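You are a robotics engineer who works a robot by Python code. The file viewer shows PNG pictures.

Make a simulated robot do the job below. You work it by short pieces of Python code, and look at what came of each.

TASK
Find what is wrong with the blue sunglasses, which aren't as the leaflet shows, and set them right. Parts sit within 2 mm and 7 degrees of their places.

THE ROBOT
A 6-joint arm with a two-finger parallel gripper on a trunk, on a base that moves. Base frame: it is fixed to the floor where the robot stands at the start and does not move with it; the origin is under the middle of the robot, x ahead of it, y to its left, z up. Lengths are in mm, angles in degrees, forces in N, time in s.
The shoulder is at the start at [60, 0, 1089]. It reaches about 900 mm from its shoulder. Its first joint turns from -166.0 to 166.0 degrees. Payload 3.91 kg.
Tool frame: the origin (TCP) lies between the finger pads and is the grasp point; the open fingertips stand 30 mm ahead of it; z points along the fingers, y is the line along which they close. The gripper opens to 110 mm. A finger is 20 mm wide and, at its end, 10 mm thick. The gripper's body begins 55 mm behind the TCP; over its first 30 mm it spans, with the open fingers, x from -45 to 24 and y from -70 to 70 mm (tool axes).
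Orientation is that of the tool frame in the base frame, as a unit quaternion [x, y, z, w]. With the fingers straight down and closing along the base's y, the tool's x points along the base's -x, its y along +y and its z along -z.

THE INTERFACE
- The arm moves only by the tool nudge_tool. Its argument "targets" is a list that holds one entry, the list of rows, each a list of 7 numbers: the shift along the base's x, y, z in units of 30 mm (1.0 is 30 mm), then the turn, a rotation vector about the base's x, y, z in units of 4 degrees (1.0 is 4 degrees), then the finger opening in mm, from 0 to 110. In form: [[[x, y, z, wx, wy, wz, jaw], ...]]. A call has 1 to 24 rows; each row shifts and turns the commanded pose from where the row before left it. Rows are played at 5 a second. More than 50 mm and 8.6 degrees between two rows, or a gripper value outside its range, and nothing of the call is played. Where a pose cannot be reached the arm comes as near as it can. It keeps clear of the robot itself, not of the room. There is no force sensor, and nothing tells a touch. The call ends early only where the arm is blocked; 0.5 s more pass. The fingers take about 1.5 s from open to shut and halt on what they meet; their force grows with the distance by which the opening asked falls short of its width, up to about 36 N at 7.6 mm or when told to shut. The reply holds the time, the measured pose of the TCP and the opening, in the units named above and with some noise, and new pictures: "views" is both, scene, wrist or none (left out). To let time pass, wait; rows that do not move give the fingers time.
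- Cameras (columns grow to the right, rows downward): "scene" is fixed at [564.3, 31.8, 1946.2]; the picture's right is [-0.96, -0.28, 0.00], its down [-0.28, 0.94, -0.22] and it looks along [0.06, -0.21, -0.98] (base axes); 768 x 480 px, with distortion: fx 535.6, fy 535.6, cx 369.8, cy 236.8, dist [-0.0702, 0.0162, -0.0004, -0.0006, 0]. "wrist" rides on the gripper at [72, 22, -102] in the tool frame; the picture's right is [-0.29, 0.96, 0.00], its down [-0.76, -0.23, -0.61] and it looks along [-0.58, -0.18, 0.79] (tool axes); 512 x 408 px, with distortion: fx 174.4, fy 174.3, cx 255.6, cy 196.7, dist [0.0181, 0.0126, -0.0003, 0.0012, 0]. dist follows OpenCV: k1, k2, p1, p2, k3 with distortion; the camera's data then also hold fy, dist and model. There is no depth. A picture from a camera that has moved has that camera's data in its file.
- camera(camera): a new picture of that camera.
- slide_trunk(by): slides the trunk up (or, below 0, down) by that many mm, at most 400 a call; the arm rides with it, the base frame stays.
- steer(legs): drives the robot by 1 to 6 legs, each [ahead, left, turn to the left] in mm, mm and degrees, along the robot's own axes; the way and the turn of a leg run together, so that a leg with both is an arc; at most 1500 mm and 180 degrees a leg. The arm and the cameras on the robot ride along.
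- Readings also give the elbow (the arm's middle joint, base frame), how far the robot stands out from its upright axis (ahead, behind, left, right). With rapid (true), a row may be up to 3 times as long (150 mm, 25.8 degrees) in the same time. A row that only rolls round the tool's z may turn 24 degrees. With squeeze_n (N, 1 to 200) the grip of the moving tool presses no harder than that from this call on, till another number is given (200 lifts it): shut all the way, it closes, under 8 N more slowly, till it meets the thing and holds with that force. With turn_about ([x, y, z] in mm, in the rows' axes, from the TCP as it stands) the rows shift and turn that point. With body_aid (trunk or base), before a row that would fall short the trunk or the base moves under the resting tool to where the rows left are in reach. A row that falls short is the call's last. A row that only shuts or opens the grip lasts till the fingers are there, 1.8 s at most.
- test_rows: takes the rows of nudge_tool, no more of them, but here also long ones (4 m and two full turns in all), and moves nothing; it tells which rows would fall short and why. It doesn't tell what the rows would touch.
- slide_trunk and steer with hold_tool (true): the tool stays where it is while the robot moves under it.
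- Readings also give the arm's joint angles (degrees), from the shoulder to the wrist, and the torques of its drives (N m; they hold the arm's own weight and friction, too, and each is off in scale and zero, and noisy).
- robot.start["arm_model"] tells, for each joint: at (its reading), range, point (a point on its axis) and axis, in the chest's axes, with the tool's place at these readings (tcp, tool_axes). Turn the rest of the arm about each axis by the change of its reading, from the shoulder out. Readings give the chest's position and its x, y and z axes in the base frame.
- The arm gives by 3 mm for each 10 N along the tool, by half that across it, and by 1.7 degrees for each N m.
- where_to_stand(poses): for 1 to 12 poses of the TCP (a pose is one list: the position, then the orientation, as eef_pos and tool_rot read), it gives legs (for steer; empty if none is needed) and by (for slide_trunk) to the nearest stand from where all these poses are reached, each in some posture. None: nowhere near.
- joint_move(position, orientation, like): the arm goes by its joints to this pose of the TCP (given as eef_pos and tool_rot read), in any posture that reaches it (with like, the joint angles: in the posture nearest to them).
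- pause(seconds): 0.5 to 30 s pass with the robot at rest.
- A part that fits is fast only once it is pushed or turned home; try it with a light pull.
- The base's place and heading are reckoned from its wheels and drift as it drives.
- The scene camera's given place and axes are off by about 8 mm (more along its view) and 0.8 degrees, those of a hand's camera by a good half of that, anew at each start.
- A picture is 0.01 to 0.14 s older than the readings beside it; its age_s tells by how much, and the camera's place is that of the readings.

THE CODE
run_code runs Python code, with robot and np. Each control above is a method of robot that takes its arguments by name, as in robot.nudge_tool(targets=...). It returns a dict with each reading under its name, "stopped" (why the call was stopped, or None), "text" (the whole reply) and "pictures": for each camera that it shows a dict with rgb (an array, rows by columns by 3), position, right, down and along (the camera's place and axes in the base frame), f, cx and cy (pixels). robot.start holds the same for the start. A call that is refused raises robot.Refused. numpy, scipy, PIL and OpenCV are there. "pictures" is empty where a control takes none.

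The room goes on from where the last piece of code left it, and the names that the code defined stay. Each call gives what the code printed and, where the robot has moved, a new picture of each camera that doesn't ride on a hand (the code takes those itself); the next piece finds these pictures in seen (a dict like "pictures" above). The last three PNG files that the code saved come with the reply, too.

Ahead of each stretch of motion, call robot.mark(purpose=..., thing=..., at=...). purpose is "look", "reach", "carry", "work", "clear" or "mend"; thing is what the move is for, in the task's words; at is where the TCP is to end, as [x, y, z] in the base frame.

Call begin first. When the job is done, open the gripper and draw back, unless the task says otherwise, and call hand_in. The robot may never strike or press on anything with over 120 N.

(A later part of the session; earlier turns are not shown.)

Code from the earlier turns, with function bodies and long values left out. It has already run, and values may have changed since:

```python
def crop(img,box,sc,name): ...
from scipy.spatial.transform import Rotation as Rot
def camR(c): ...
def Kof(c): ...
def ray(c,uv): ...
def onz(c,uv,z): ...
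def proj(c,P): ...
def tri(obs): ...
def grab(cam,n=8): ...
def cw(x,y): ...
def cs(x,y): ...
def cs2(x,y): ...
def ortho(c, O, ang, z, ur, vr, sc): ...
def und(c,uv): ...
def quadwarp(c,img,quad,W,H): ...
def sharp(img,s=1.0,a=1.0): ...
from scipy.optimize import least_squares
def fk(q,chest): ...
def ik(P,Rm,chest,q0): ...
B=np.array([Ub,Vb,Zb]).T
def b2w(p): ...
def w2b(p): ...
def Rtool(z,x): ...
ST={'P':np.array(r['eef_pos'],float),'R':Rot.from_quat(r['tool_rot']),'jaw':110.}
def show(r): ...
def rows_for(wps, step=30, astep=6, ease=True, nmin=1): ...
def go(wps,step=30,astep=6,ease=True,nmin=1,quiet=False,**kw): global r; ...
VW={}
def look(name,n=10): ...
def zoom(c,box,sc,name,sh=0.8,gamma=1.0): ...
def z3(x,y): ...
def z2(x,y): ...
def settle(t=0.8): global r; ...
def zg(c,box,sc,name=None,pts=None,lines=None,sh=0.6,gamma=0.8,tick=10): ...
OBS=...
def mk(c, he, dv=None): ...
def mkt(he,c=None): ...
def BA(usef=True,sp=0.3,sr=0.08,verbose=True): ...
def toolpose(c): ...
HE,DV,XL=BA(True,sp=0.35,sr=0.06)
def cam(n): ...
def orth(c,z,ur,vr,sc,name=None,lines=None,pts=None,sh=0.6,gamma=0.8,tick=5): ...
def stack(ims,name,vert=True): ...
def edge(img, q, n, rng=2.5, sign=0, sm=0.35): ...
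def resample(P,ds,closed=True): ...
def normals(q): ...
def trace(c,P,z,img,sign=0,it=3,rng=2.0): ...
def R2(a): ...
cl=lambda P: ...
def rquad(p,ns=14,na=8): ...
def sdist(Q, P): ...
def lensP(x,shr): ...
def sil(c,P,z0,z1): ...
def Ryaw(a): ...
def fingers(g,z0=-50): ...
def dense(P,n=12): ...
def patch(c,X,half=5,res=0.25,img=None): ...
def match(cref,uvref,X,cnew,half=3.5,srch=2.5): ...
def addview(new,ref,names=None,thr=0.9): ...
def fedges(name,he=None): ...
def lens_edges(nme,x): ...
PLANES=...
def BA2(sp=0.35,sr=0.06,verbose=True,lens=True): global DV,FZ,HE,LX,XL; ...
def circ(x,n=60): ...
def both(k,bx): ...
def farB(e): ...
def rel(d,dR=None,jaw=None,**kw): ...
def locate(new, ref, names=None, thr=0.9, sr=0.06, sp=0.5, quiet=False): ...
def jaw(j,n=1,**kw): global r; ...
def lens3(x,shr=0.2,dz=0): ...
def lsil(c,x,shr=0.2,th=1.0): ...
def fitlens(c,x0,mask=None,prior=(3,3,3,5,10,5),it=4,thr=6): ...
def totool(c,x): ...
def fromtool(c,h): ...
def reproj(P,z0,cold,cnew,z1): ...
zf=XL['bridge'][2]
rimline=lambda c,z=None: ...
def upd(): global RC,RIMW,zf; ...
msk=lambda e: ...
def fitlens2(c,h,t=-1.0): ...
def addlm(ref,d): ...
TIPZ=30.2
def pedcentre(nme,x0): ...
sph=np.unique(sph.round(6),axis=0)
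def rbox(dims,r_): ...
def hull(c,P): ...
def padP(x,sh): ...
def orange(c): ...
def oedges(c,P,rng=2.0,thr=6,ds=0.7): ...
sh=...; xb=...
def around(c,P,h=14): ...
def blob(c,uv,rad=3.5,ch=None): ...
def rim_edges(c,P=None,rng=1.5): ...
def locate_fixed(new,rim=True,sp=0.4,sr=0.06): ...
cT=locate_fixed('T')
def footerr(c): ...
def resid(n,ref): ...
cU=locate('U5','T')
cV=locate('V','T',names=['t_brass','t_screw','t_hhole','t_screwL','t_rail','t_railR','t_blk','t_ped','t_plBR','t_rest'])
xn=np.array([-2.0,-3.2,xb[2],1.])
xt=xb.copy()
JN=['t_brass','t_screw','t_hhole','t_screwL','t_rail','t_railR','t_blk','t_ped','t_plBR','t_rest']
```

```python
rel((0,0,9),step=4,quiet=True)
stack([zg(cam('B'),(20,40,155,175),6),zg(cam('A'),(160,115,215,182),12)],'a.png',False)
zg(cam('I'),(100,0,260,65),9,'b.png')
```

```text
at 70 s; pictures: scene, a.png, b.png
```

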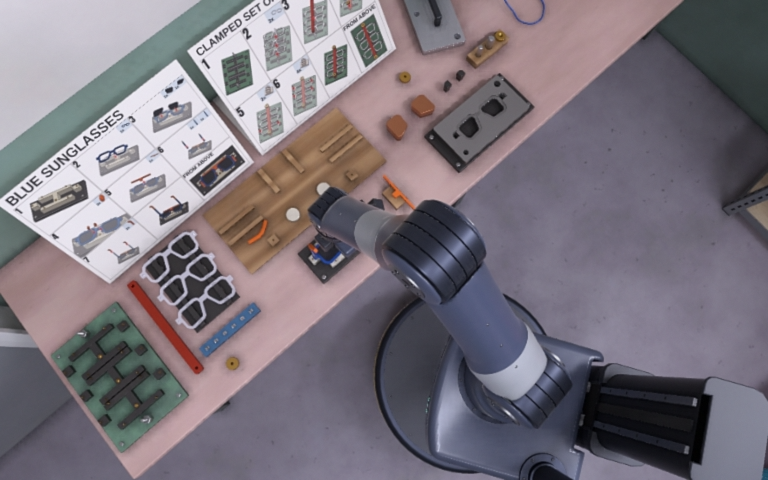

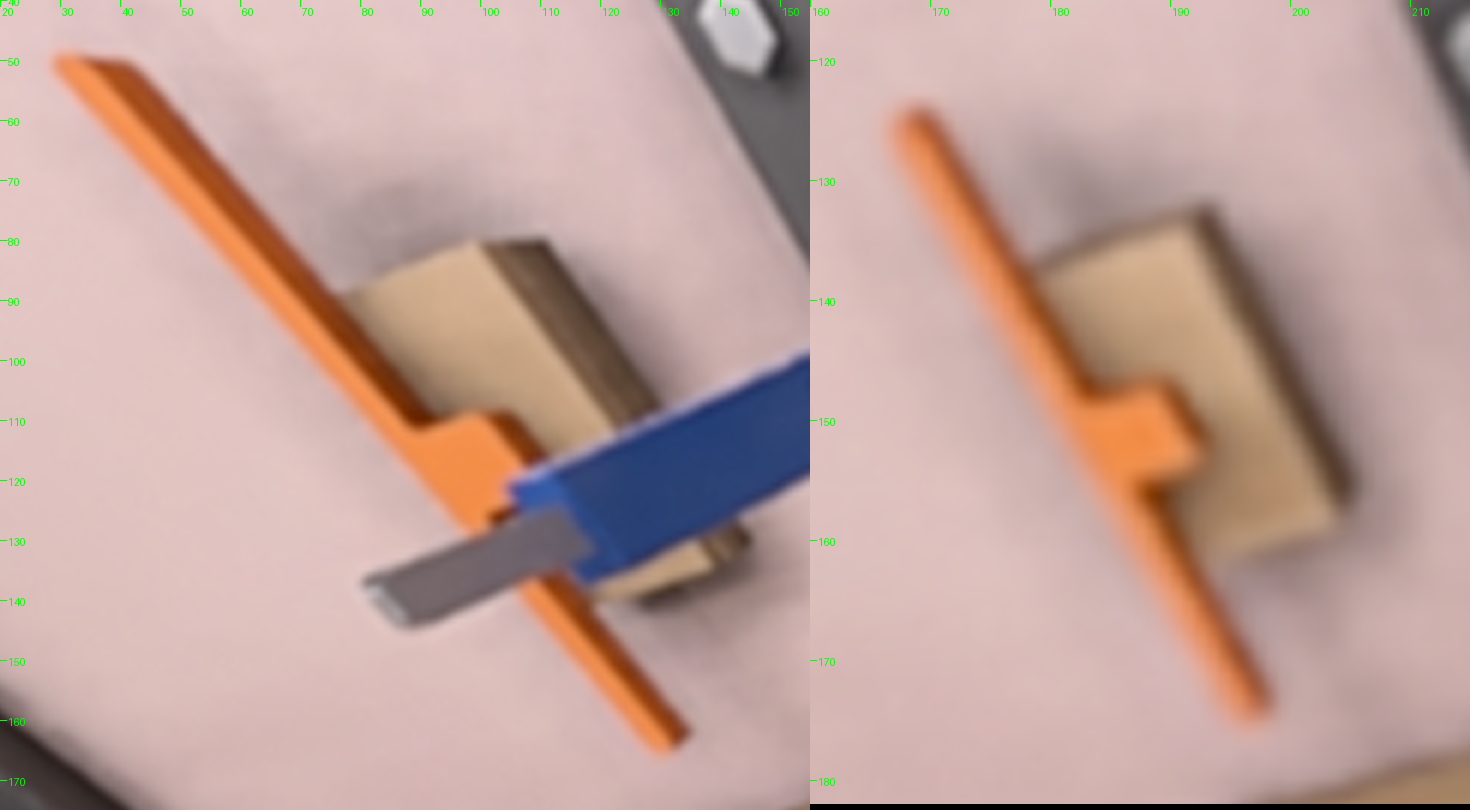

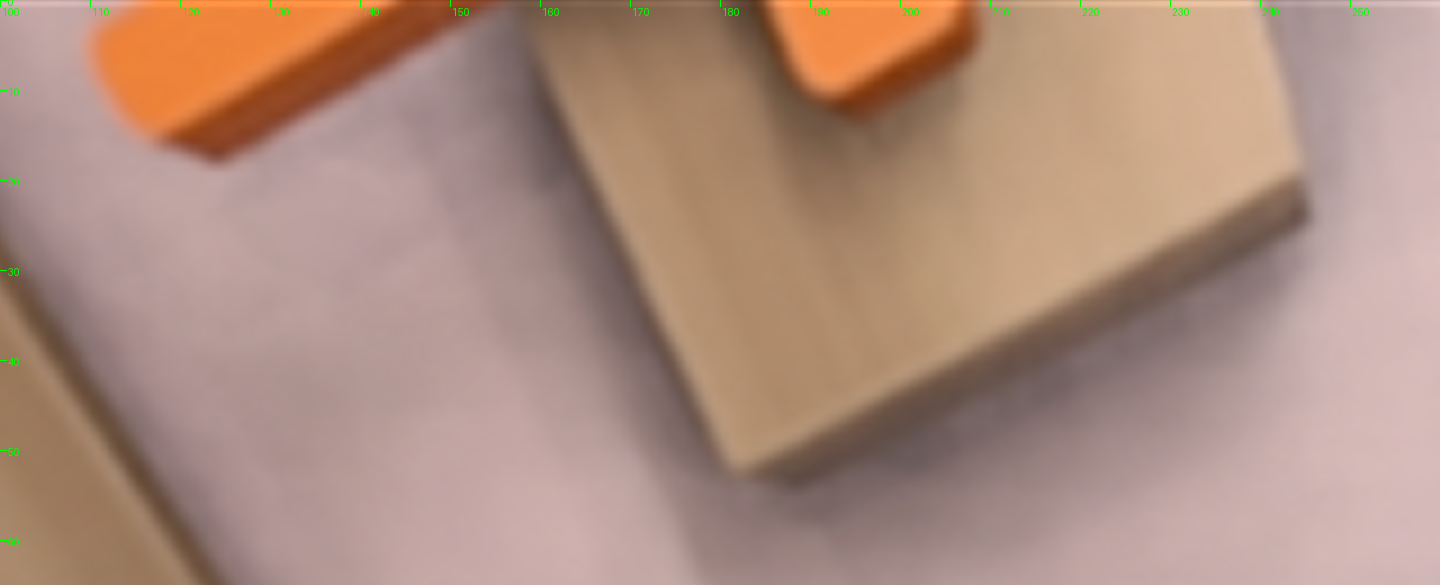

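```python
cB_=cam('B'); cI_=cam('I')
for n,(a,b) in {'bhFL':((98.5,79.8),(244.3,19)),'bhBL':((139,133.8),(181.5,52.5)),'tabFL':((99,108.5),(207,2)),'barBLtop':((131,165.5),(117.5,15.5)),'barBLbot':((135,162),(124,18)),'bhFLbot':((111,80),(245.5,24.5))}.items():
    X,e=tri([(cB_,np.array(a)),(cI_,np.array(b))]); print(n,X.round(1),e)
    if n in('bhFL','bhBL'): XL[n]=X; OBS['B'][n]=a; OBS['I'][n]=b
print(onz(cB_,[(28.5,49.5),(33,48.5),(127.5,165)],826))
robot.mark(purpose='reach',thing='the loose brow bar',at=b2w((172,15,852)).tolist())
go([((-2,-3,960),None,8),((15,0,990),None,14),((110,15,990),Ryaw(-55),26),((172,25,950),Ryaw(-90),34),((172,25,890),Ryaw(-90),34)],step=26,astep=7,quiet=True); settle(0.6)
c=look('X',16); cX=cam('X'); print(cX['TP'])
zoom(c,(0,0,512,300),3,'c.png')
```

```text
bhFL [146.2 -22.8 816. ] [array([0.1, 0.3]), array([ 0.3, -0. ])]
bhBL [146.   26.8 814.3] [array([0. , 0.2]), array([0.3, 0. ])]
tabFL [158.3  -3.9 824.3] [array([0.1, 0.2]), array([0.2, 0. ])]
barBLtop [170.7  52.3 825. ] [array([-0., -1.]), array([-2.2, -0.4])]
barBLbot [171.4  52.7 816.2] [array([-0. , -0.4]), array([-0.8, -0.2])]
bhFLbot [146.4 -22.3 800.1] [array([-0.1, -0.2]), array([-0.2,  0. ])]
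[[172.5524773  -48.29371172 826.        ]
 [168.80523543 -48.0245559  826.        ]
 [174.01487084  51.42671953 826.        ]]
t 76.0 bench [174.1  25.4 890.6] x [-0.004 -1.     0.002] z [-0.006 -0.002 -1.   ] grip 33.5 stopped None
  q [48.2, 48.3, 0.0, 86.5, 0.3, 45.4, -15.7] tau [-0.37, -13.91, -0.13, -3.23, -0.05, 0.14, 0.01] chest [245.8, -0.2, 1089.6]
  err [2.07 0.39 0.6 ] [-0.1   0.33 -0.22]
[173.81858471  25.54566629 890.47439925]
at 76 s; pictures: scene, c.png
```

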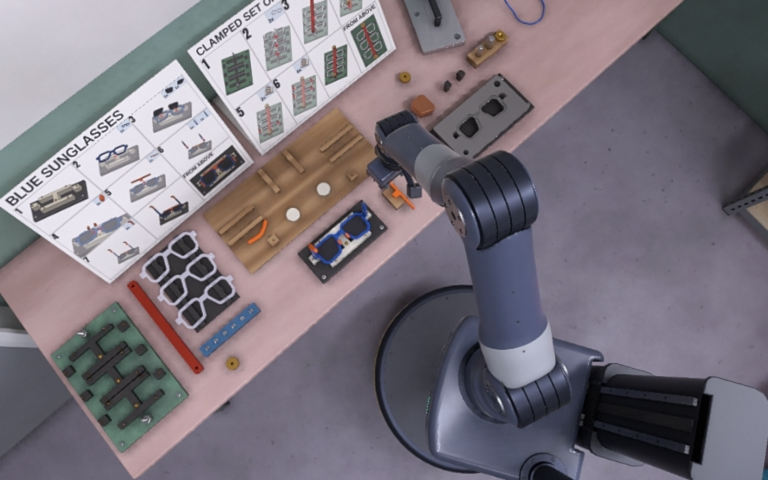

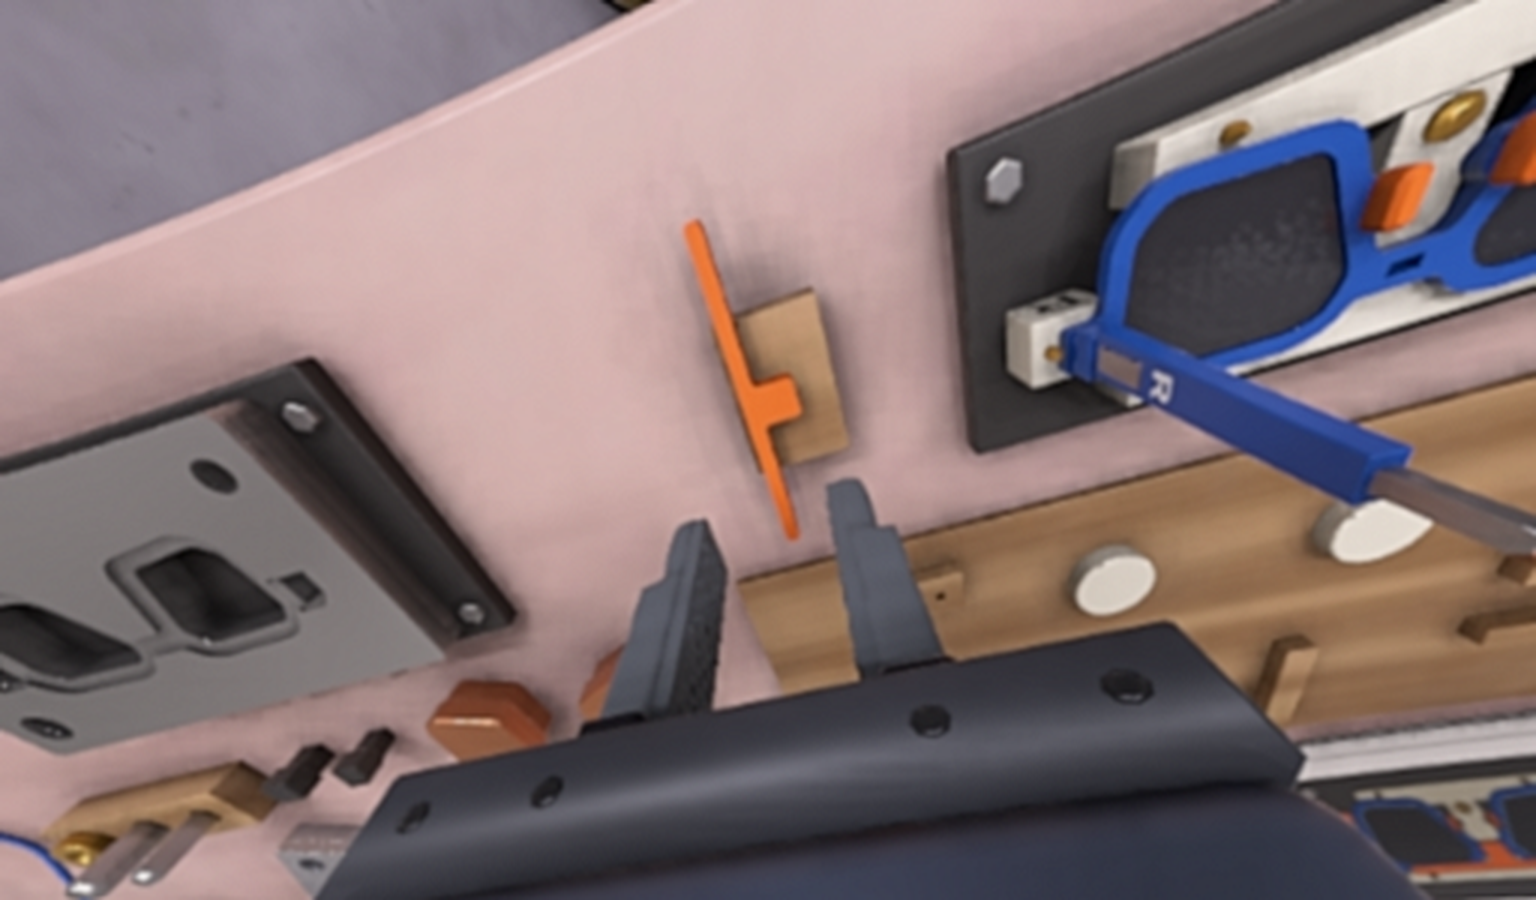

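```python
stack([zg(cX,(220,65,295,190),8),zg(cX,(305,35,400,160),8)],'a.png',False)
OBS['X']={'hhole':tuple(blob(cX,z3(940,595),3)),'ped':None}
OBS['X'].pop('ped')
for n,ref,half in [('screwR','T',5)]:
    uv,sc=match(cam('I'),OBS['I'][n],XL[n],cX,half=half); print(n,sc,uv)
    if sc>0.9: OBS['X'][n]=tuple(uv)
OBS['X']['pedR']=pedcentre('X',[56,120.5,814.1,15.19]); OBS['I']['pedR']=pedcentre('I',[56,120.5,814.1,15.19])
print({n:(np.array(v)-proj(cX,XL[n])[0]).round(2) for n,v in OBS['X'].items() if n in XL})
```

```text
screwR 0.9663171 [334.36554795  59.75580597]
{'hhole': array([ 0.36, -0.27]), 'screwR': array([ 0.82, -1.02])}
at 76 s; pictures: a.png
```

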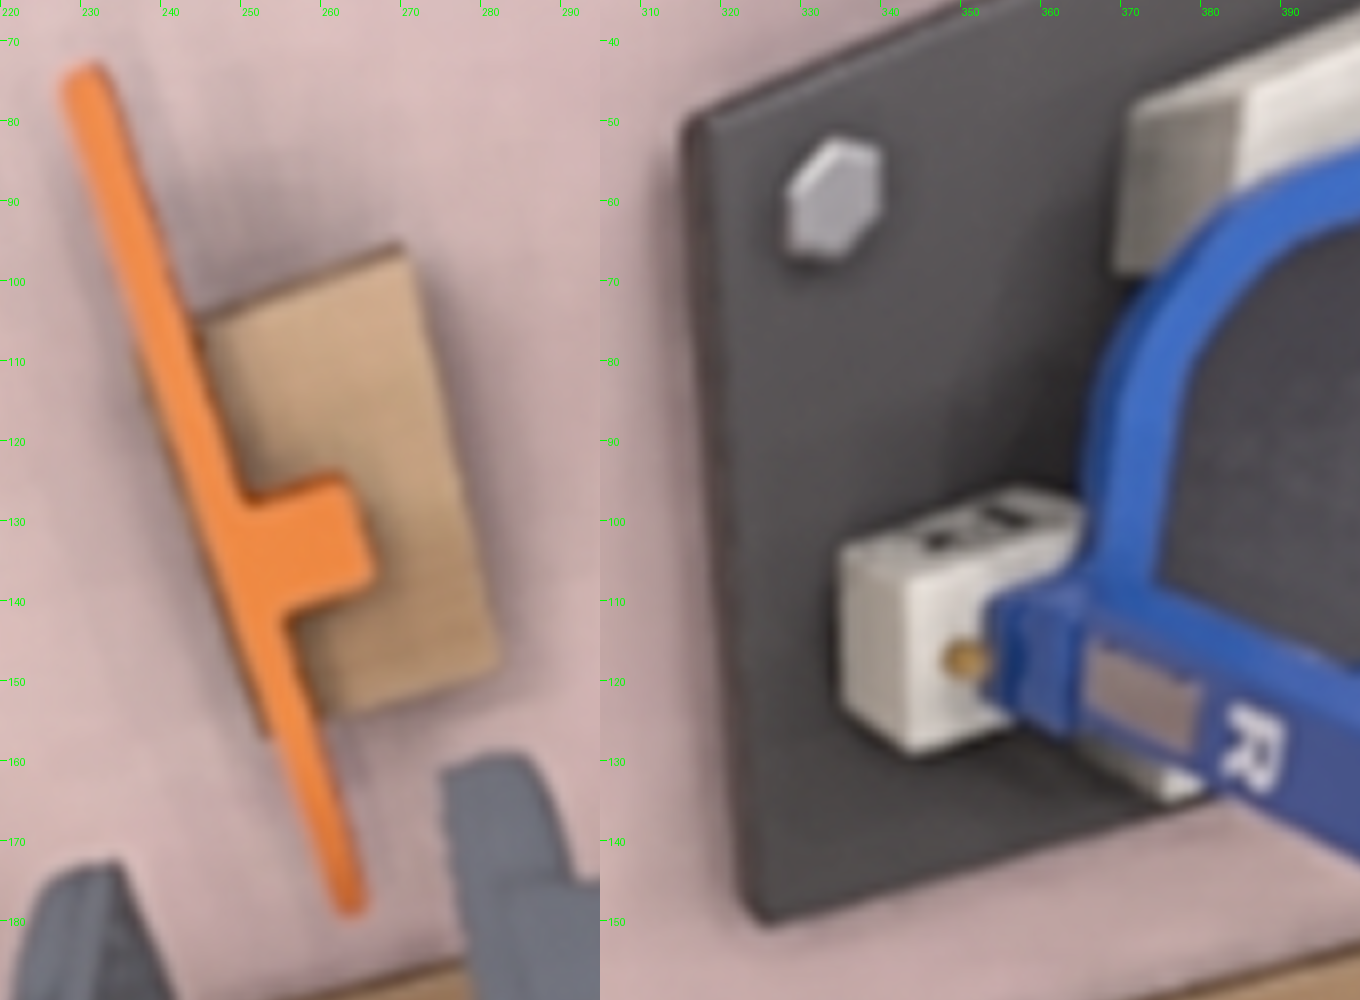

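```python
OBS['X'].update(bhFL=(270.5,96.3),bhBL=(282.5,147.8),plBR=(325.6,151),plFR=(318.2,50.5),blkBR=(343.8,129.5),blkFR=(343.4,107))
PLANES.append(['bhFL','bhBL']); PLANES.append(['ped','pedR'])
TOBS=OBS['T']
OBS['T']={'hhole':tuple(blob(cT,(58,32.5),7)),'ped':pedcentre('T',[-38.1,119.9,814.1,15.19]),'pedR':pedcentre('T',[56,120.5,814.1,15.19]),'screwR':tuple(match(cam('I'),OBS['I']['screwR'],XL['screwR'],cT,half=5)[0]),'plBR':tuple(match(cam('I'),OBS['I']['plBR'],XL['plBR'],cT,half=3)[0])}
def runBA(core,verbose=False):
    KEEP={v:OBS.pop(v) for v in list(OBS) if v not in core}; DVK=dict(DV); XLK=dict(XL)
    BA2(verbose=verbose); upd()
    for v in KEEP:
        OBS[v]=KEEP[v]
        if v in DVK: DV[v]=DVK[v]
    for n in XLK: XL.setdefault(n,XLK[n])
runBA(['A','B','C','D','I','P','T','X'])
print({n:XL[n].round(1) for n in ['ped','pedR','h2F','bhFL','bhBL','bridge','screwR','hhole']})
def box(x0,x1,y0,y1,z0,z1,rr=0.8):
    return rbox((x1-x0,y1-y0,z1-z0),rr)+[(x0+x1)/2,(y0+y1)/2,(z0+z1)/2]
sph_keep=sph
def barparts(s_):
    # local: origin at the bar's centre line, bottom face; x along the bar, tab toward -y
    Lb,Wb,H,Lt,Wt=s_
    a=np.linspace(0,2*np.pi,16,endpoint=False)+np.pi/16
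    def prism(cx,cy,w,l,rr):
        P=np.c_[cx+np.sign(np.cos(a))*(w/2-rr)+rr*np.cos(a),cy+np.sign(np.sin(a))*(l/2-rr)+rr*np.sin(a)]
        return np.vstack([np.c_[P,np.zeros(16)],np.c_[P,np.full(16,H)]])
    return [prism(0,0,Lb,Wb,1.2),prism(0,-Lt/2,Wt,Lt,1.2)]
def place(parts,t,Rm): return [p_@Rm.T+t for p_ in parts]
def Rz(a): return Rot.from_rotvec([0,0,np.radians(a)]).as_matrix()
def udist(c,parts,e): return np.min([sdist(e,hull(c,p_)) for p_ in parts],0)
def uedges(c,parts,rng=2.0,thr=8,ds=1.5,mask=None):
    H=[hull(c,p_) for p_ in parts]; out=[]; og=orange(c)
    for i,h in enumerate(H):
        q=resample(h,ds); n=normals(q); ok=(q[:,0]>4)&(q[:,0]<507)&(q[:,1]>4)&(q[:,1]<400)
        for j,h2 in enumerate(H):
            if j!=i: ok&=sdist(q,h2)>1.5
        if mask is not None: ok&=mask(q)
        if ok.sum()==0: continue
        off,st=edge(og,q[ok],n[ok],rng,-1); out.append((q[ok]+off[:,None]*n[ok])[st>thr])
    return np.vstack(out)
xbar=np.array([172.8,2,815.5,-90.]); sb=np.array([100,4.5,9,14.5,13])
CC={k:cam(k) for k in 'XBIA'}
MK={'B':lambda q:~((q[:,0]>92)&(q[:,0]<125)&(q[:,1]>113)&(q[:,1]<141))}
for it in range(4):
    Eb={k:uedges(CC[k],place(barparts(sb),xbar[:3],Rz(xbar[3])),3.0 if it==0 else 1.5,mask=MK.get(k)) for k in CC}
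    o=least_squares(lambda x:np.concatenate([udist(CC[k],place(barparts(x[4:]),x[:3],Rz(x[3])),e)*(0.5 if k in 'AI' else 1) for k,e in Eb.items()]),np.r_[xbar,sb],loss='soft_l1',f_scale=0.2); xbar,sb=o.x[:4],o.x[4:]
print(xbar.round(2),sb.round(2),np.std(o.fun))
pp=place(barparts(sb),xbar[:3],Rz(xbar[3]))
stack([zg(CC['X'],(220,65,295,190),7,lines=[cl(hull(CC['X'],p_)) for p_ in pp]),zg(CC['B'],(20,40,145,175),6.5,lines=[cl(hull(CC['B'],p_)) for p_ in pp])],'a.png',False)
```

```text
cost 79.6 he [4.32 1.28 0.82 0.16 0.41 0.04] sd [0.25 0.23 0.41 0.06 0.08 0.08] fz [-0.   -0.4   0.78] [0.3  0.14 0.1 ] lens [ 57.65 120.31  -0.26 818.44   3.     0.32] [10. 10. 10. 10.  1. 10.]
B [ 0.11 -0.06  0.19  0.02 -0.01  0.01] [ 26.09  80.13 905.54] None
C [-0.28 -0.41  0.43  0.01  0.    0.01] [ 49.37 119.43 895.42] None
A [ 0.65 -0.07 -0.45 -0.   -0.03  0.01] [  25.77   -8.77 1030.12] None
D [ 0.07  0.03 -0.21 -0.04 -0.02  0.03] [ 59.03 119.57 855.12] None
I [ 0.12 -0.08  0.11  0.   -0.   -0.03] [ 45.97   1.91 874.47] None
P [-0.46  0.15 -0.09 -0.01  0.   -0.04] [-109.31  102.73  867.3 ] None
T [-0.04 -0.02 -0.27 -0.01  0.01 -0.  ] [ -2.18  -2.79 880.15] None
X [ 0.14  0.46  0.04 -0.01 -0.   -0.02] [173.96  26.   890.51] None
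fing [np.float64(-0.02), np.float64(0.0), np.float64(-0.12), np.float64(-0.06), np.float64(0.07), np.float64(0.08), np.float64(-0.01), np.float64(0.07), np.float64(-0.11), np.float64(-0.02), np.float64(0.07), np.float64(-0.01)]
rim [44.82  1.96  0.69  0.03] 835.9627450285477
{'ped': array([-38. , 119.8, 814.3]), 'pedR': array([ 52.1, 120.4, 814.3]), 'h2F': array([-97.8,  92.3, 814.4]), 'bhFL': array([146.4, -23.1, 814.4]), 'bhBL': array([145.9,  26.6, 814.3]), 'bridge': array([  7.9,  14.3, 836. ]), 'screwR': array([ 92.2, -32.4, 814.4]), 'hhole': array([122.2, 104.1, 814.5])}
[174.44   2.5  815.37 -89.74] [102.91   4.86   5.96  15.36  12.07] 0.2852171549118404
at 76 s; pictures: a.png
```

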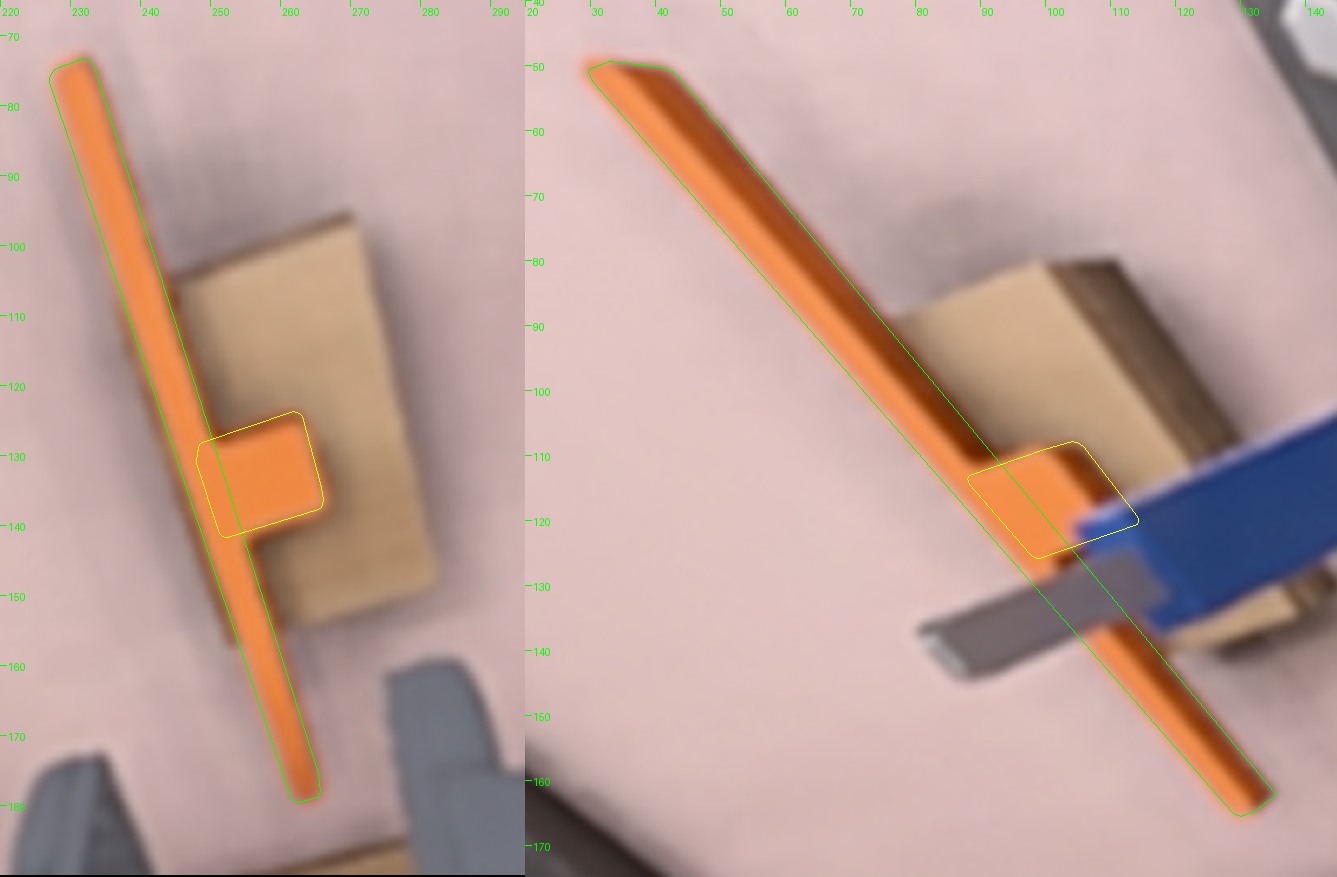

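```python
SX=grab('scene',20)
Sb=dict(SX); Sb['position']=w2b(SX['position']); 
for k in ['right','down','along']: Sb[k]=B.T@SX[k]
# register the scene camera on the landmarks
spx={'screwR':cs2(824,560),'plFR':cs2(880,570),'plBR':cs2(648,312),'plBL':cs2(72,800),'ped':cs2(25,445),'hhole':cs2(558,90),'bhBL':cs2(836,256),'bhFL':cs2(961,398)}
def adj(c,x):
    Rc=Rot.from_rotvec(np.radians(x[3:])).as_matrix()@camR(c); d=dict(c); d.update(position=c['position']+x[:3],right=Rc[:,0],down=Rc[:,1],along=Rc[:,2]); return d
o=least_squares(lambda x:np.r_[np.ravel(proj(adj(Sb,x),[XL[n] for n in spx])-list(spx.values()))/0.4,x/np.array([8,8,12,.8,.8,.8])],np.zeros(6)); SADJ=o.x; print(o.x.round(2),np.std(o.fun[:-6])*0.4)
Sc=adj(Sb,SADJ); cX=cam('X')
cp=cX['position']; Rc=camR(cX)
ls=[proj(Sc,[cp,cp+20*Rc[:,i]]) for i in range(3)]+[proj(Sc,[cX['TP']+cX['TR']@np.array(p_) for p_ in [(24,70,-55),(-24,70,-55),(-24,70,-85),(24,70,-85),(24,70,-55),(24,-70,-55)]])]
stack([zg(Sc,(360,135,440,215),10,lines=ls,gamma=0.55),zg(Sc,(360,135,440,215),10,gamma=0.55)],'a.png',False)
```

```text
[-0.36 -2.08 22.46 -0.06 -0.4   0.39] 0.2298365040858606
at 76 s; pictures: a.png
```

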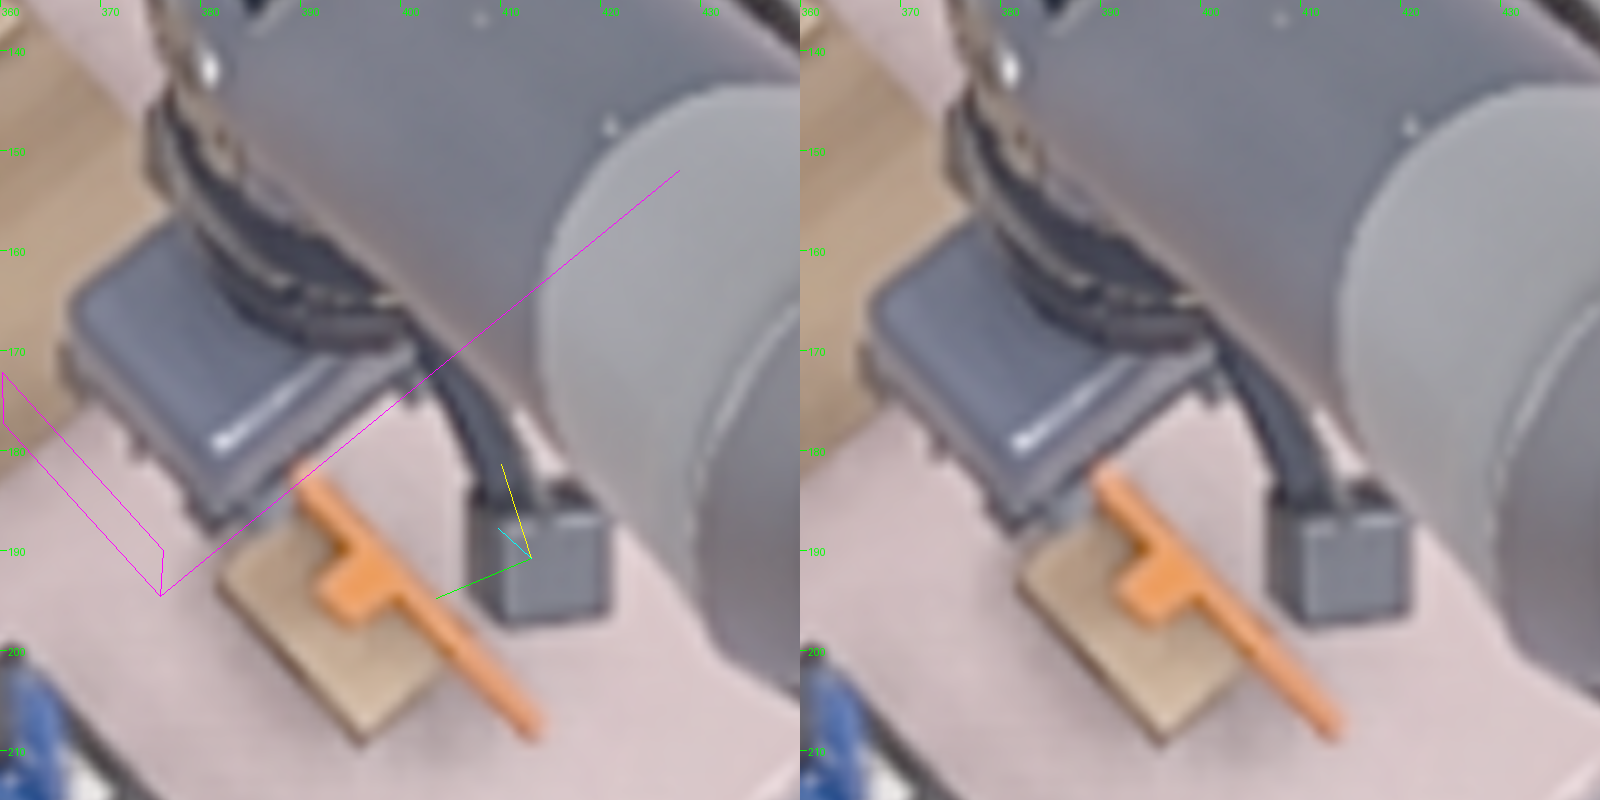

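```python
cX=cam('X')
OBS['X0']=OBS['X']; VW['X0']=VW['X']; DV['X0']=DV['X']
OBS['X0']={n:v for n,v in OBS['X'].items()}
addlm('X0',{'x_rail':((385,46),831),'x_mould':((103,120),810.5),'x_mscrew':((99.5,138.5),814.4),'x_brass':((411,44),833),'x_mould2':((171,205),810.5),'x_pin':((350.5,117.5),833)})
a3=np.radians(3)
Rbp=Rtool((0,np.sin(a3),-np.cos(a3)),(0.004,-1,0))
tip=np.array([174.45,21.3,816.4]); TPb=tip-TIPZ*(B.T@Rbp)[:,2]; print(TPb)
offs=cX['TP']-w2b(ST['P'])
go([(TPb+[0,0,7]-offs,Rbp,15)],step=12,quiet=True); settle(0.5)
look('Y',12); cY=locate('Y','X0')
pp=place(barparts(sb),xbar[:3],Rz(xbar[3]))
zg(cY,(205,80,305,220),8,'a.png',lines=[cl(hull(cY,p_)) for p_ in pp])
```

```text
[174.45        19.71945412 846.55861195]
t 77.7 bench [174.2  20.1 855.1] x [ 0.004 -0.999 -0.046] z [-0.001  0.046 -0.999] grip 14.8 stopped None
  q [48.5, 51.5, 0.0, 89.5, 1.2, 36.3, -17.1] tau [-0.14, -14.31, -0.29, -2.83, -0.04, 0.08, -0.01] chest [245.8, -0.2, 1089.6]
  err [1.7  1.43 2.05] [-0.39  0.05  0.02]
Y n 11 rms 0.92 dv [ 0.22  0.75  0.02 -0.02 -0.05 -0.01] TP [173.84  21.56 854.44] cmd [172.49  18.72 853.05] x [ 0.0038 -0.9989 -0.0469] z [ 0.0006  0.0469 -0.9989]
at 78 s; pictures: scene, a.png
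```

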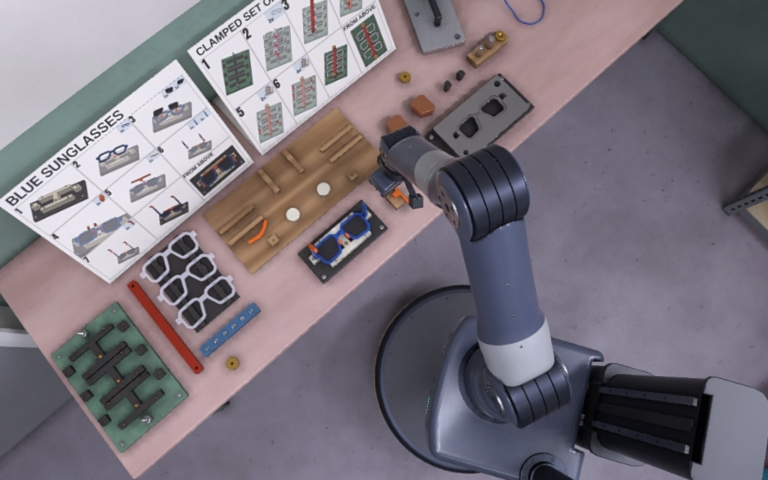

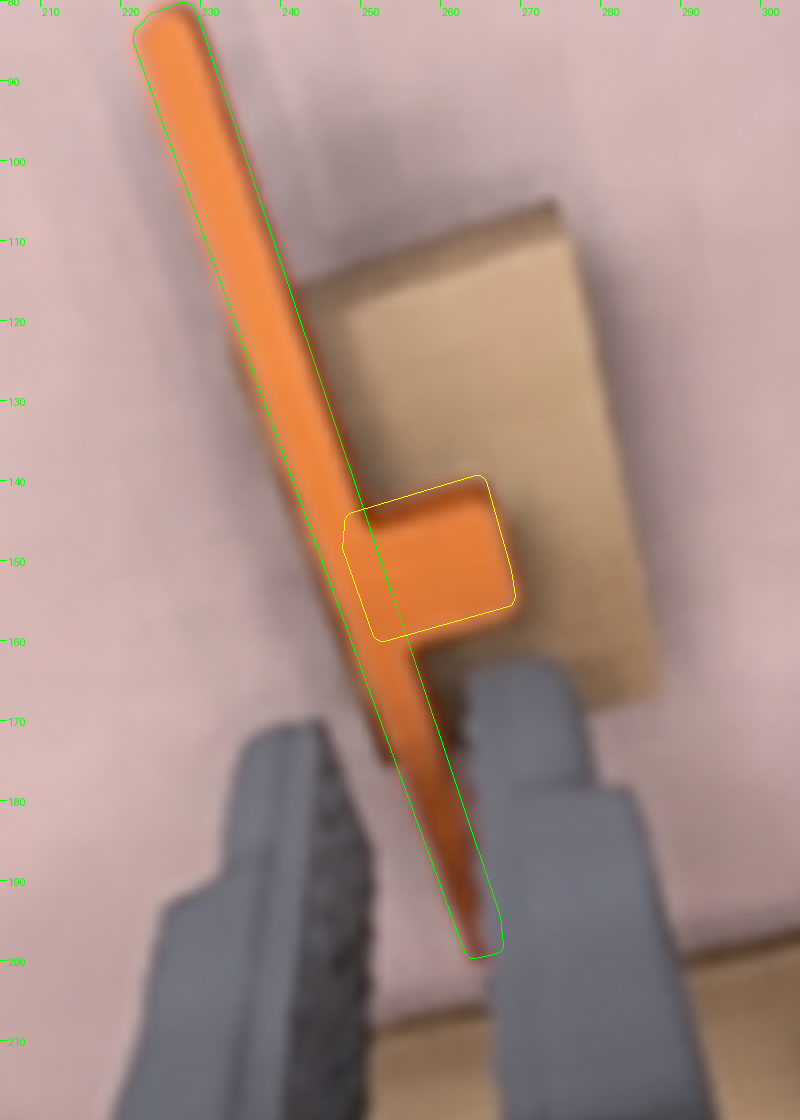

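```python
resid('Y','X0')
zg(cY,(20,20,512,240),3.2,'a.png',pts=list(OBS['Y'].values()))
```

```text
{'screwR': [0.4, 0.6], 'bhFL': [-0.5, -1.2], 'plBR': [0.1, 0.1], 'plFR': [-2.3, 0.2], 'blkBR': [0.6, 0.2], 'blkFR': [-0.0, -1.3], 'x_rail': [0.2, -3.2], 'x_mould': [1.9, -0.9], 'x_mscrew': [-0.1, 0.4], 'x_brass': [-0.1, 0.4], 'x_pin': [-0.2, 0.2]}
at 78 s; pictures: a.png
```

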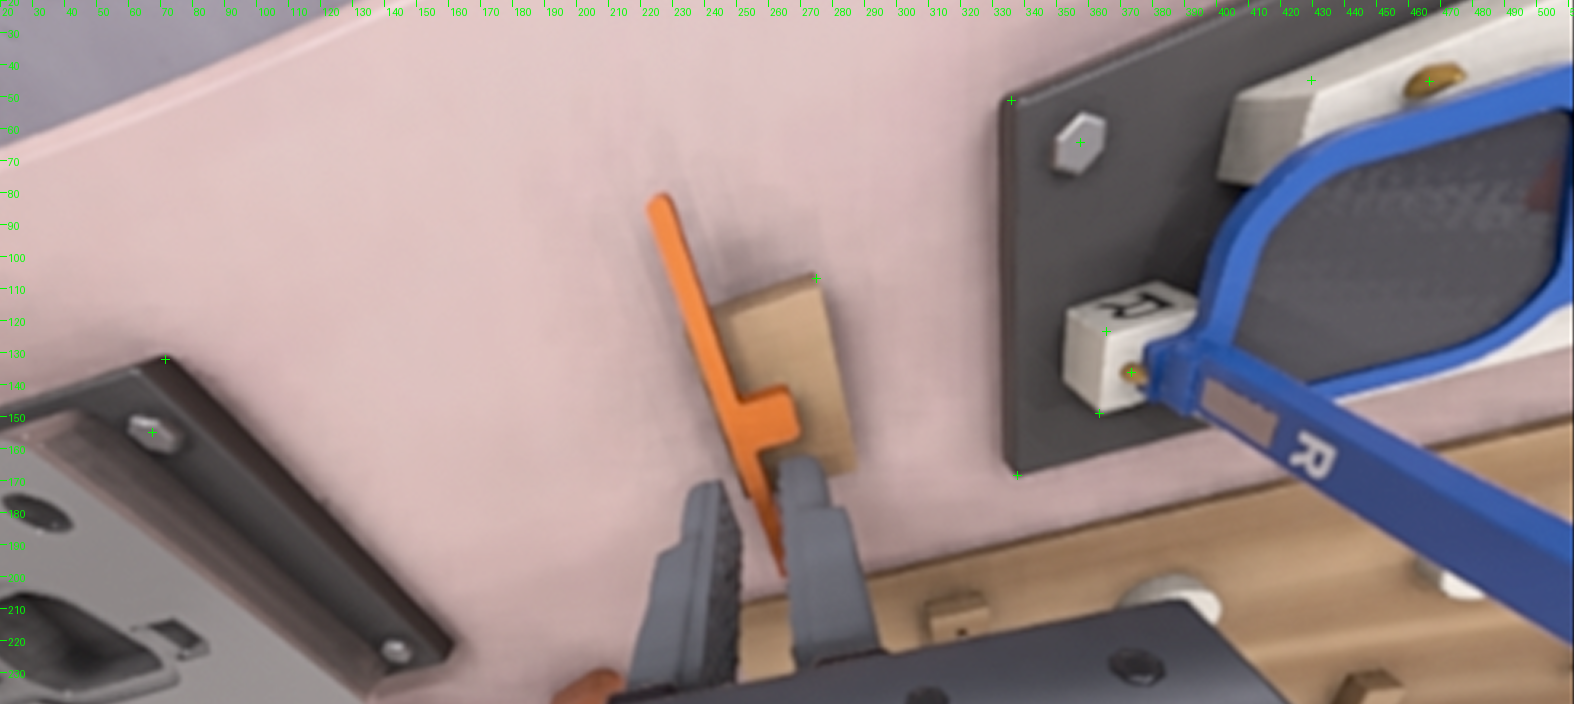

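```python
OBS['Y']={n:v for n,v in OBS['Y'].items() if n in ['screwR','plBR','blkBR','x_mscrew','x_brass','x_pin']}
OBS['Y']['bhFL']=(276.3,109.6); OBS['Y']['bhBL']=(287.6,166.5); OBS['Y']['hhole']=tuple(blob(cY,(320.7,217.5),2.8))
cY=locate_fixed('Y',rim=False)
CC={k:cam(k) for k in 'XBIAY'}
MK['Y']=lambda q:q[:,1]<165
for it in range(3):
    Eb={k:uedges(CC[k],place(barparts(sb),xbar[:3],Rz(xbar[3])),1.5,mask=MK.get(k)) for k in CC}
    o=least_squares(lambda x:np.concatenate([udist(CC[k],place(barparts(x[4:]),x[:3],Rz(x[3])),e)*(0.5 if k in 'AI' else 1) for k,e in Eb.items()]),np.r_[xbar,sb],loss='soft_l1',f_scale=0.2); xbar,sb=o.x[:4],o.x[4:]
print(xbar.round(2),sb.round(2),np.std(o.fun))
addlm('Y',{'y_hBL':((287.6,166.5),814.35),'y_mscrew2':((143.5,223),814.4),'y_mhole':((32,180),830),'y_rimc':((410,110),zf)})
OBS['Y'].pop('y_hBL'); OBS['Y'].pop('y_mhole')
d=TPb+[xbar[0]-174.45,0,0]-cY['TP']; print(d)
rel(d,step=3,quiet=True); settle(0.5)
look('Z',12); cZ=locate('Z','Y'); resid('Z','Y'); print('tip',cZ['TP']+TIPZ*cZ['TR'][:,2])
```

```text
Y dv [ 0.4   0.48 -0.15 -0.01  0.04 -0.    0.  ] TP [174.01  21.28 854.26] {'screwR': [0.26, 0.15], 'plBR': [-0.04, -0.12], 'blkBR': [0.39, -0.06], 'x_mscrew': [-0.09, -0.08], 'x_brass': [-0.11, -0.22], 'x_pin': [-0.35, -0.18], 'bhFL': [0.4, 0.82], 'bhBL': [-0.62, 0.51], 'hhole': [0.16, 0.06]}
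[174.67   2.65 815.14 -89.71] [103.3    4.82   5.96  15.45  12.3 ] 0.3129048484664122
[ 0.65432367 -1.55945522 -7.70198744]
t 79.4 bench [174.4  18.1 846.4] x [ 0.004 -0.999 -0.046] z [ 0.001  0.046 -0.999] grip 14.8 stopped None
  q [48.7, 52.4, 0.0, 89.7, 1.3, 35.3, -17.4] tau [-0.42, -13.77, -0.16, -3.17, 0.01, -0.23, 0.03] chest [245.6, -0.1, 1089.6]
  err [1.24 0.99 1.06] [-0.36 -0.06  0.02]
Z n 10 rms 0.3 dv [ 0.76 -0.05  0.05 -0.01  0.07 -0.05] TP [174.66  18.66 846.38] cmd [173.15  17.16 845.34] x [ 0.0037 -0.9989 -0.0461] z [-0.0011  0.0461 -0.9989]
{'screwR': [0.3, 0.1], 'plBR': [-0.2, -0.4], 'blkBR': [0.4, -0.0], 'x_mscrew': [0.0, 0.0], 'x_brass': [-0.1, -0.3], 'x_pin': [-0.3, -0.4], 'bhFL': [0.6, 0.3], 'bhBL': [-0.6, 1.2], 'y_mscrew2': [-0.1, 0.4], 'y_rimc': [-0.1, 0.8]}
tip [174.62633218  20.05063563 816.21502929]
at 79 s; pictures: scene
```

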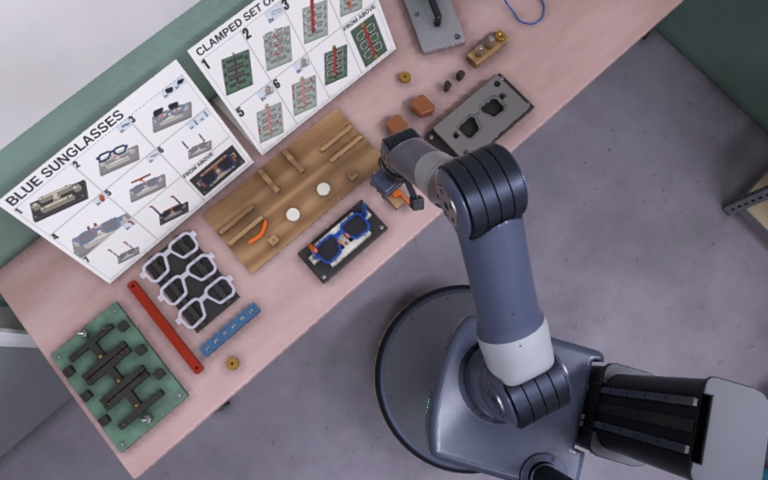

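```python
ZH=(cZ['TP']+cZ['TR']@np.array([10,0,TIPZ]))[2]; print('block top by touch',ZH)
OBS['Z']={n:v for n,v in OBS['Z'].items() if n not in('bhBL',)}
rel((0,0.3,2.2),quiet=True); settle(0.5)
look('Z1',12); cZ1=locate('Z1','Z'); print('low corner above block',(cZ1['TP']+cZ1['TR']@np.array([10,0,TIPZ]))[2]-ZH, cZ1['TP'])
```

```text
block top by touch 815.7543477026137
t 80.7 bench [173.9  19.1 848.4] x [ 0.004 -0.999 -0.047] z [ 0.003  0.047 -0.999] grip 14.8 stopped None
  q [48.6, 52.1, 0.0, 89.8, 1.2, 35.4, -17.3] tau [-0.23, -13.85, -0.19, -2.73, -0.03, 0.08, -0.03] chest [245.8, -0.2, 1089.6]
  err [0.74 1.67 0.86] [-0.32 -0.17  0.02]
Z1 n 9 rms 0.12 dv [ 0.85  0.12  0.15  0.01  0.06 -0.04] TP [174.15  19.39 848.39] cmd [173.15  17.46 847.54] x [ 0.004  -0.9989 -0.0474] z [ 0.0008  0.0474 -0.9989]
low corner above block 1.998531060776486 [174.15012389  19.3943247  848.39263132]
at 81 s; pictures: scene
```

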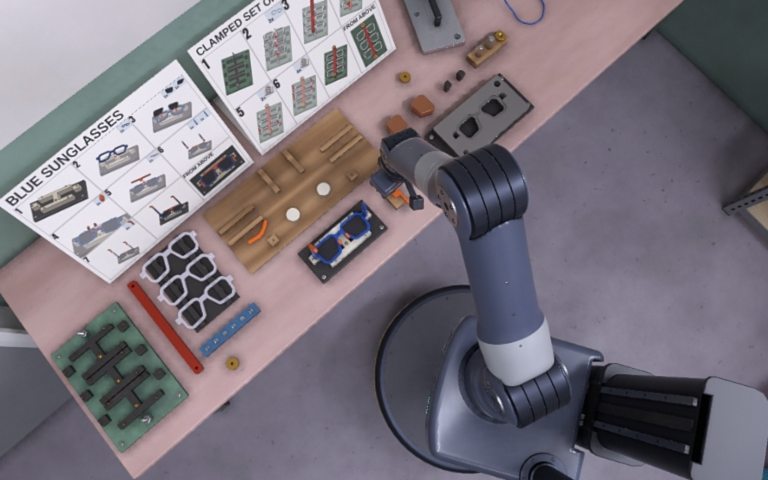

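```python
rel((0.3,0,-0.8),quiet=True)
jaw(0,2,squeeze_n=25); settle(0.5)
look('Z2',16); cZ2=locate('Z2','Z'); print('low corner above block',(cZ2['TP']+cZ2['TR']@np.array([10,0,TIPZ]))[2]-ZH, cZ2['TP'])
stack([zg(k,(210,85,290,200),8,lines=[cl(hull(k,p_)) for p_ in place(barparts(sb),xbar[:3],Rz(xbar[3]))]) for k in (cZ1,cZ2)],'a.png',False)
```

```text
t 82.3 bench [173.6  19.8 847.9] x [ 0.002 -0.999 -0.045] z [-0.003  0.045 -0.999] grip 4.0 stopped None
  q [48.8, 52.3, 0.0, 89.5, 1.5, 35.7, -17.5] tau [-0.2, -13.84, -0.14, -3.24, -0.27, -0.18, 0.02] chest [245.8, -0.1, 1089.5]
t 82.8 bench [175.1  19.8 848.5] x [ 0.002 -0.999 -0.045] z [-0.003  0.045 -0.999] grip 4.0 stopped None
  q [48.8, 52.3, 0.0, 89.5, 1.5, 35.7, -17.5] tau [0.36, -14.57, -0.1, -3.11, -0.17, -0.22, -0.03] chest [245.8, -0.1, 1089.6]
  err [1.68 2.33 1.76] [-0.42  0.16 -0.08]
Z2 n 9 rms 0.15 dv [ 0.45  0.05  0.09 -0.01 -0.07 -0.05] TP [174.91  19.94 848.1 ] cmd [173.45  17.46 846.74] x [ 0.0017 -0.999  -0.0453] z [-0.0024  0.0453 -0.999 ]
low corner above block 1.7262533444252313 [174.91264692  19.93503333 848.1029148 ]
at 83 s; pictures: scene, a.png
```

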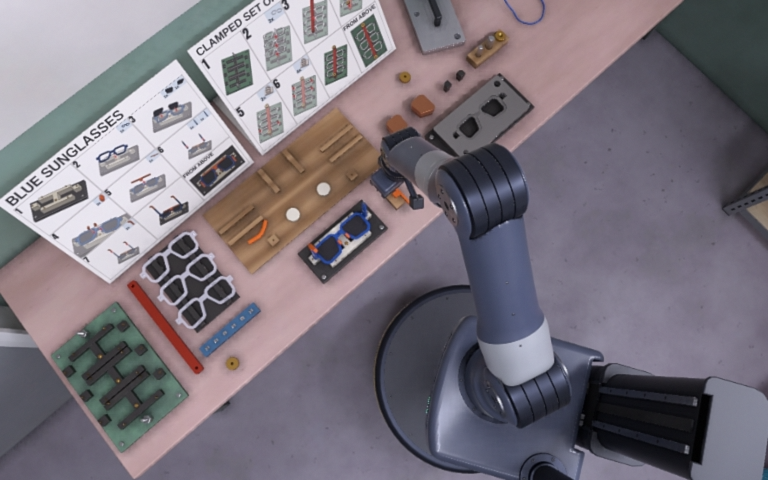

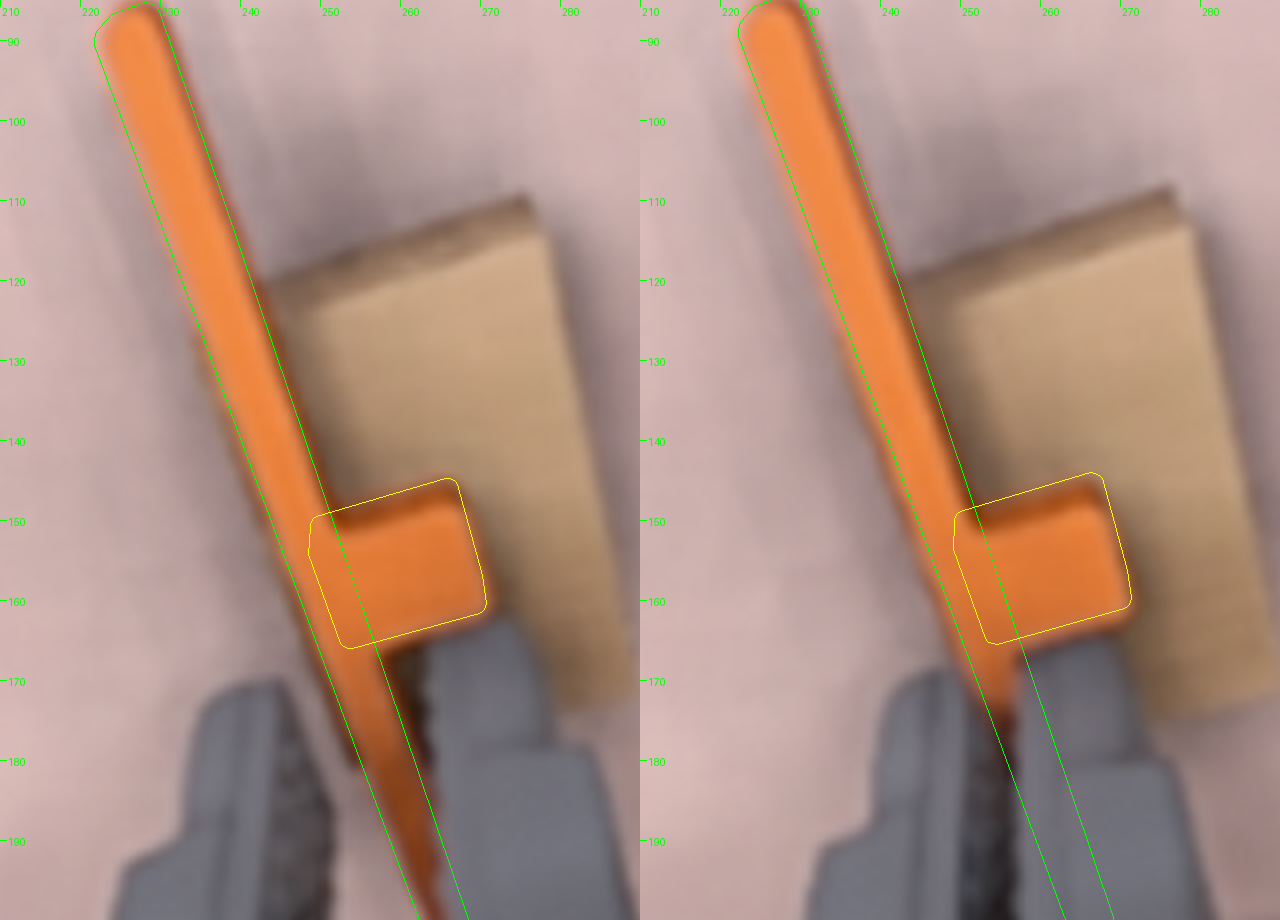

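```python
robot.mark(purpose='carry',thing='the loose brow bar',at=b2w((-8,26.5,869)).tolist())
P0=w2b(ST['P'])
go([(P0+[0,0.2,8],None,0),(P0+[0,0,40],None,0)],step=6,quiet=True); settle(0.5)
look('AA',16); cAA=locate('AA','X0',names=['screwR','plBR','blkBR','x_mscrew','x_brass','x_pin','hhole','bhFL','bhBL']); resid('AA','X0')
zg(cAA,(210,75,300,200),9,'a.png')
```

```text
t 85.4 bench [173.9  19.9 887.5] x [-0.    -0.999 -0.048] z [-0.001  0.048 -0.999] grip 4.0 stopped None
  q [48.6, 47.0, 0.0, 90.0, 1.3, 40.4, -17.1] tau [-0.31, -13.48, -0.08, -3.19, 0.0, 0.04, -0.01] chest [245.7, -0.2, 1089.6]
  err [0.4  2.48 0.76] [-0.28  0.08 -0.23]
AA n 8 rms 0.19 dv [ 0.47 -0.5  -0.15 -0.01 -0.02  0.03] TP [173.74  19.68 887.9 ] cmd [173.45  17.46 886.74] x [ 0.0018 -0.9989 -0.0468] z [-0.0015  0.0468 -0.9989]
{'screwR': [0.3, 0.3], 'plBR': [-0.1, -0.0], 'blkBR': [0.5, 0.0], 'x_mscrew': [0.0, 0.0], 'x_brass': [0.1, 0.1], 'x_pin': [0.1, -0.1], 'hhole': [0.0, 0.2], 'bhFL': [-0.3, -1.1]}
at 85 s; pictures: scene, a.png
```

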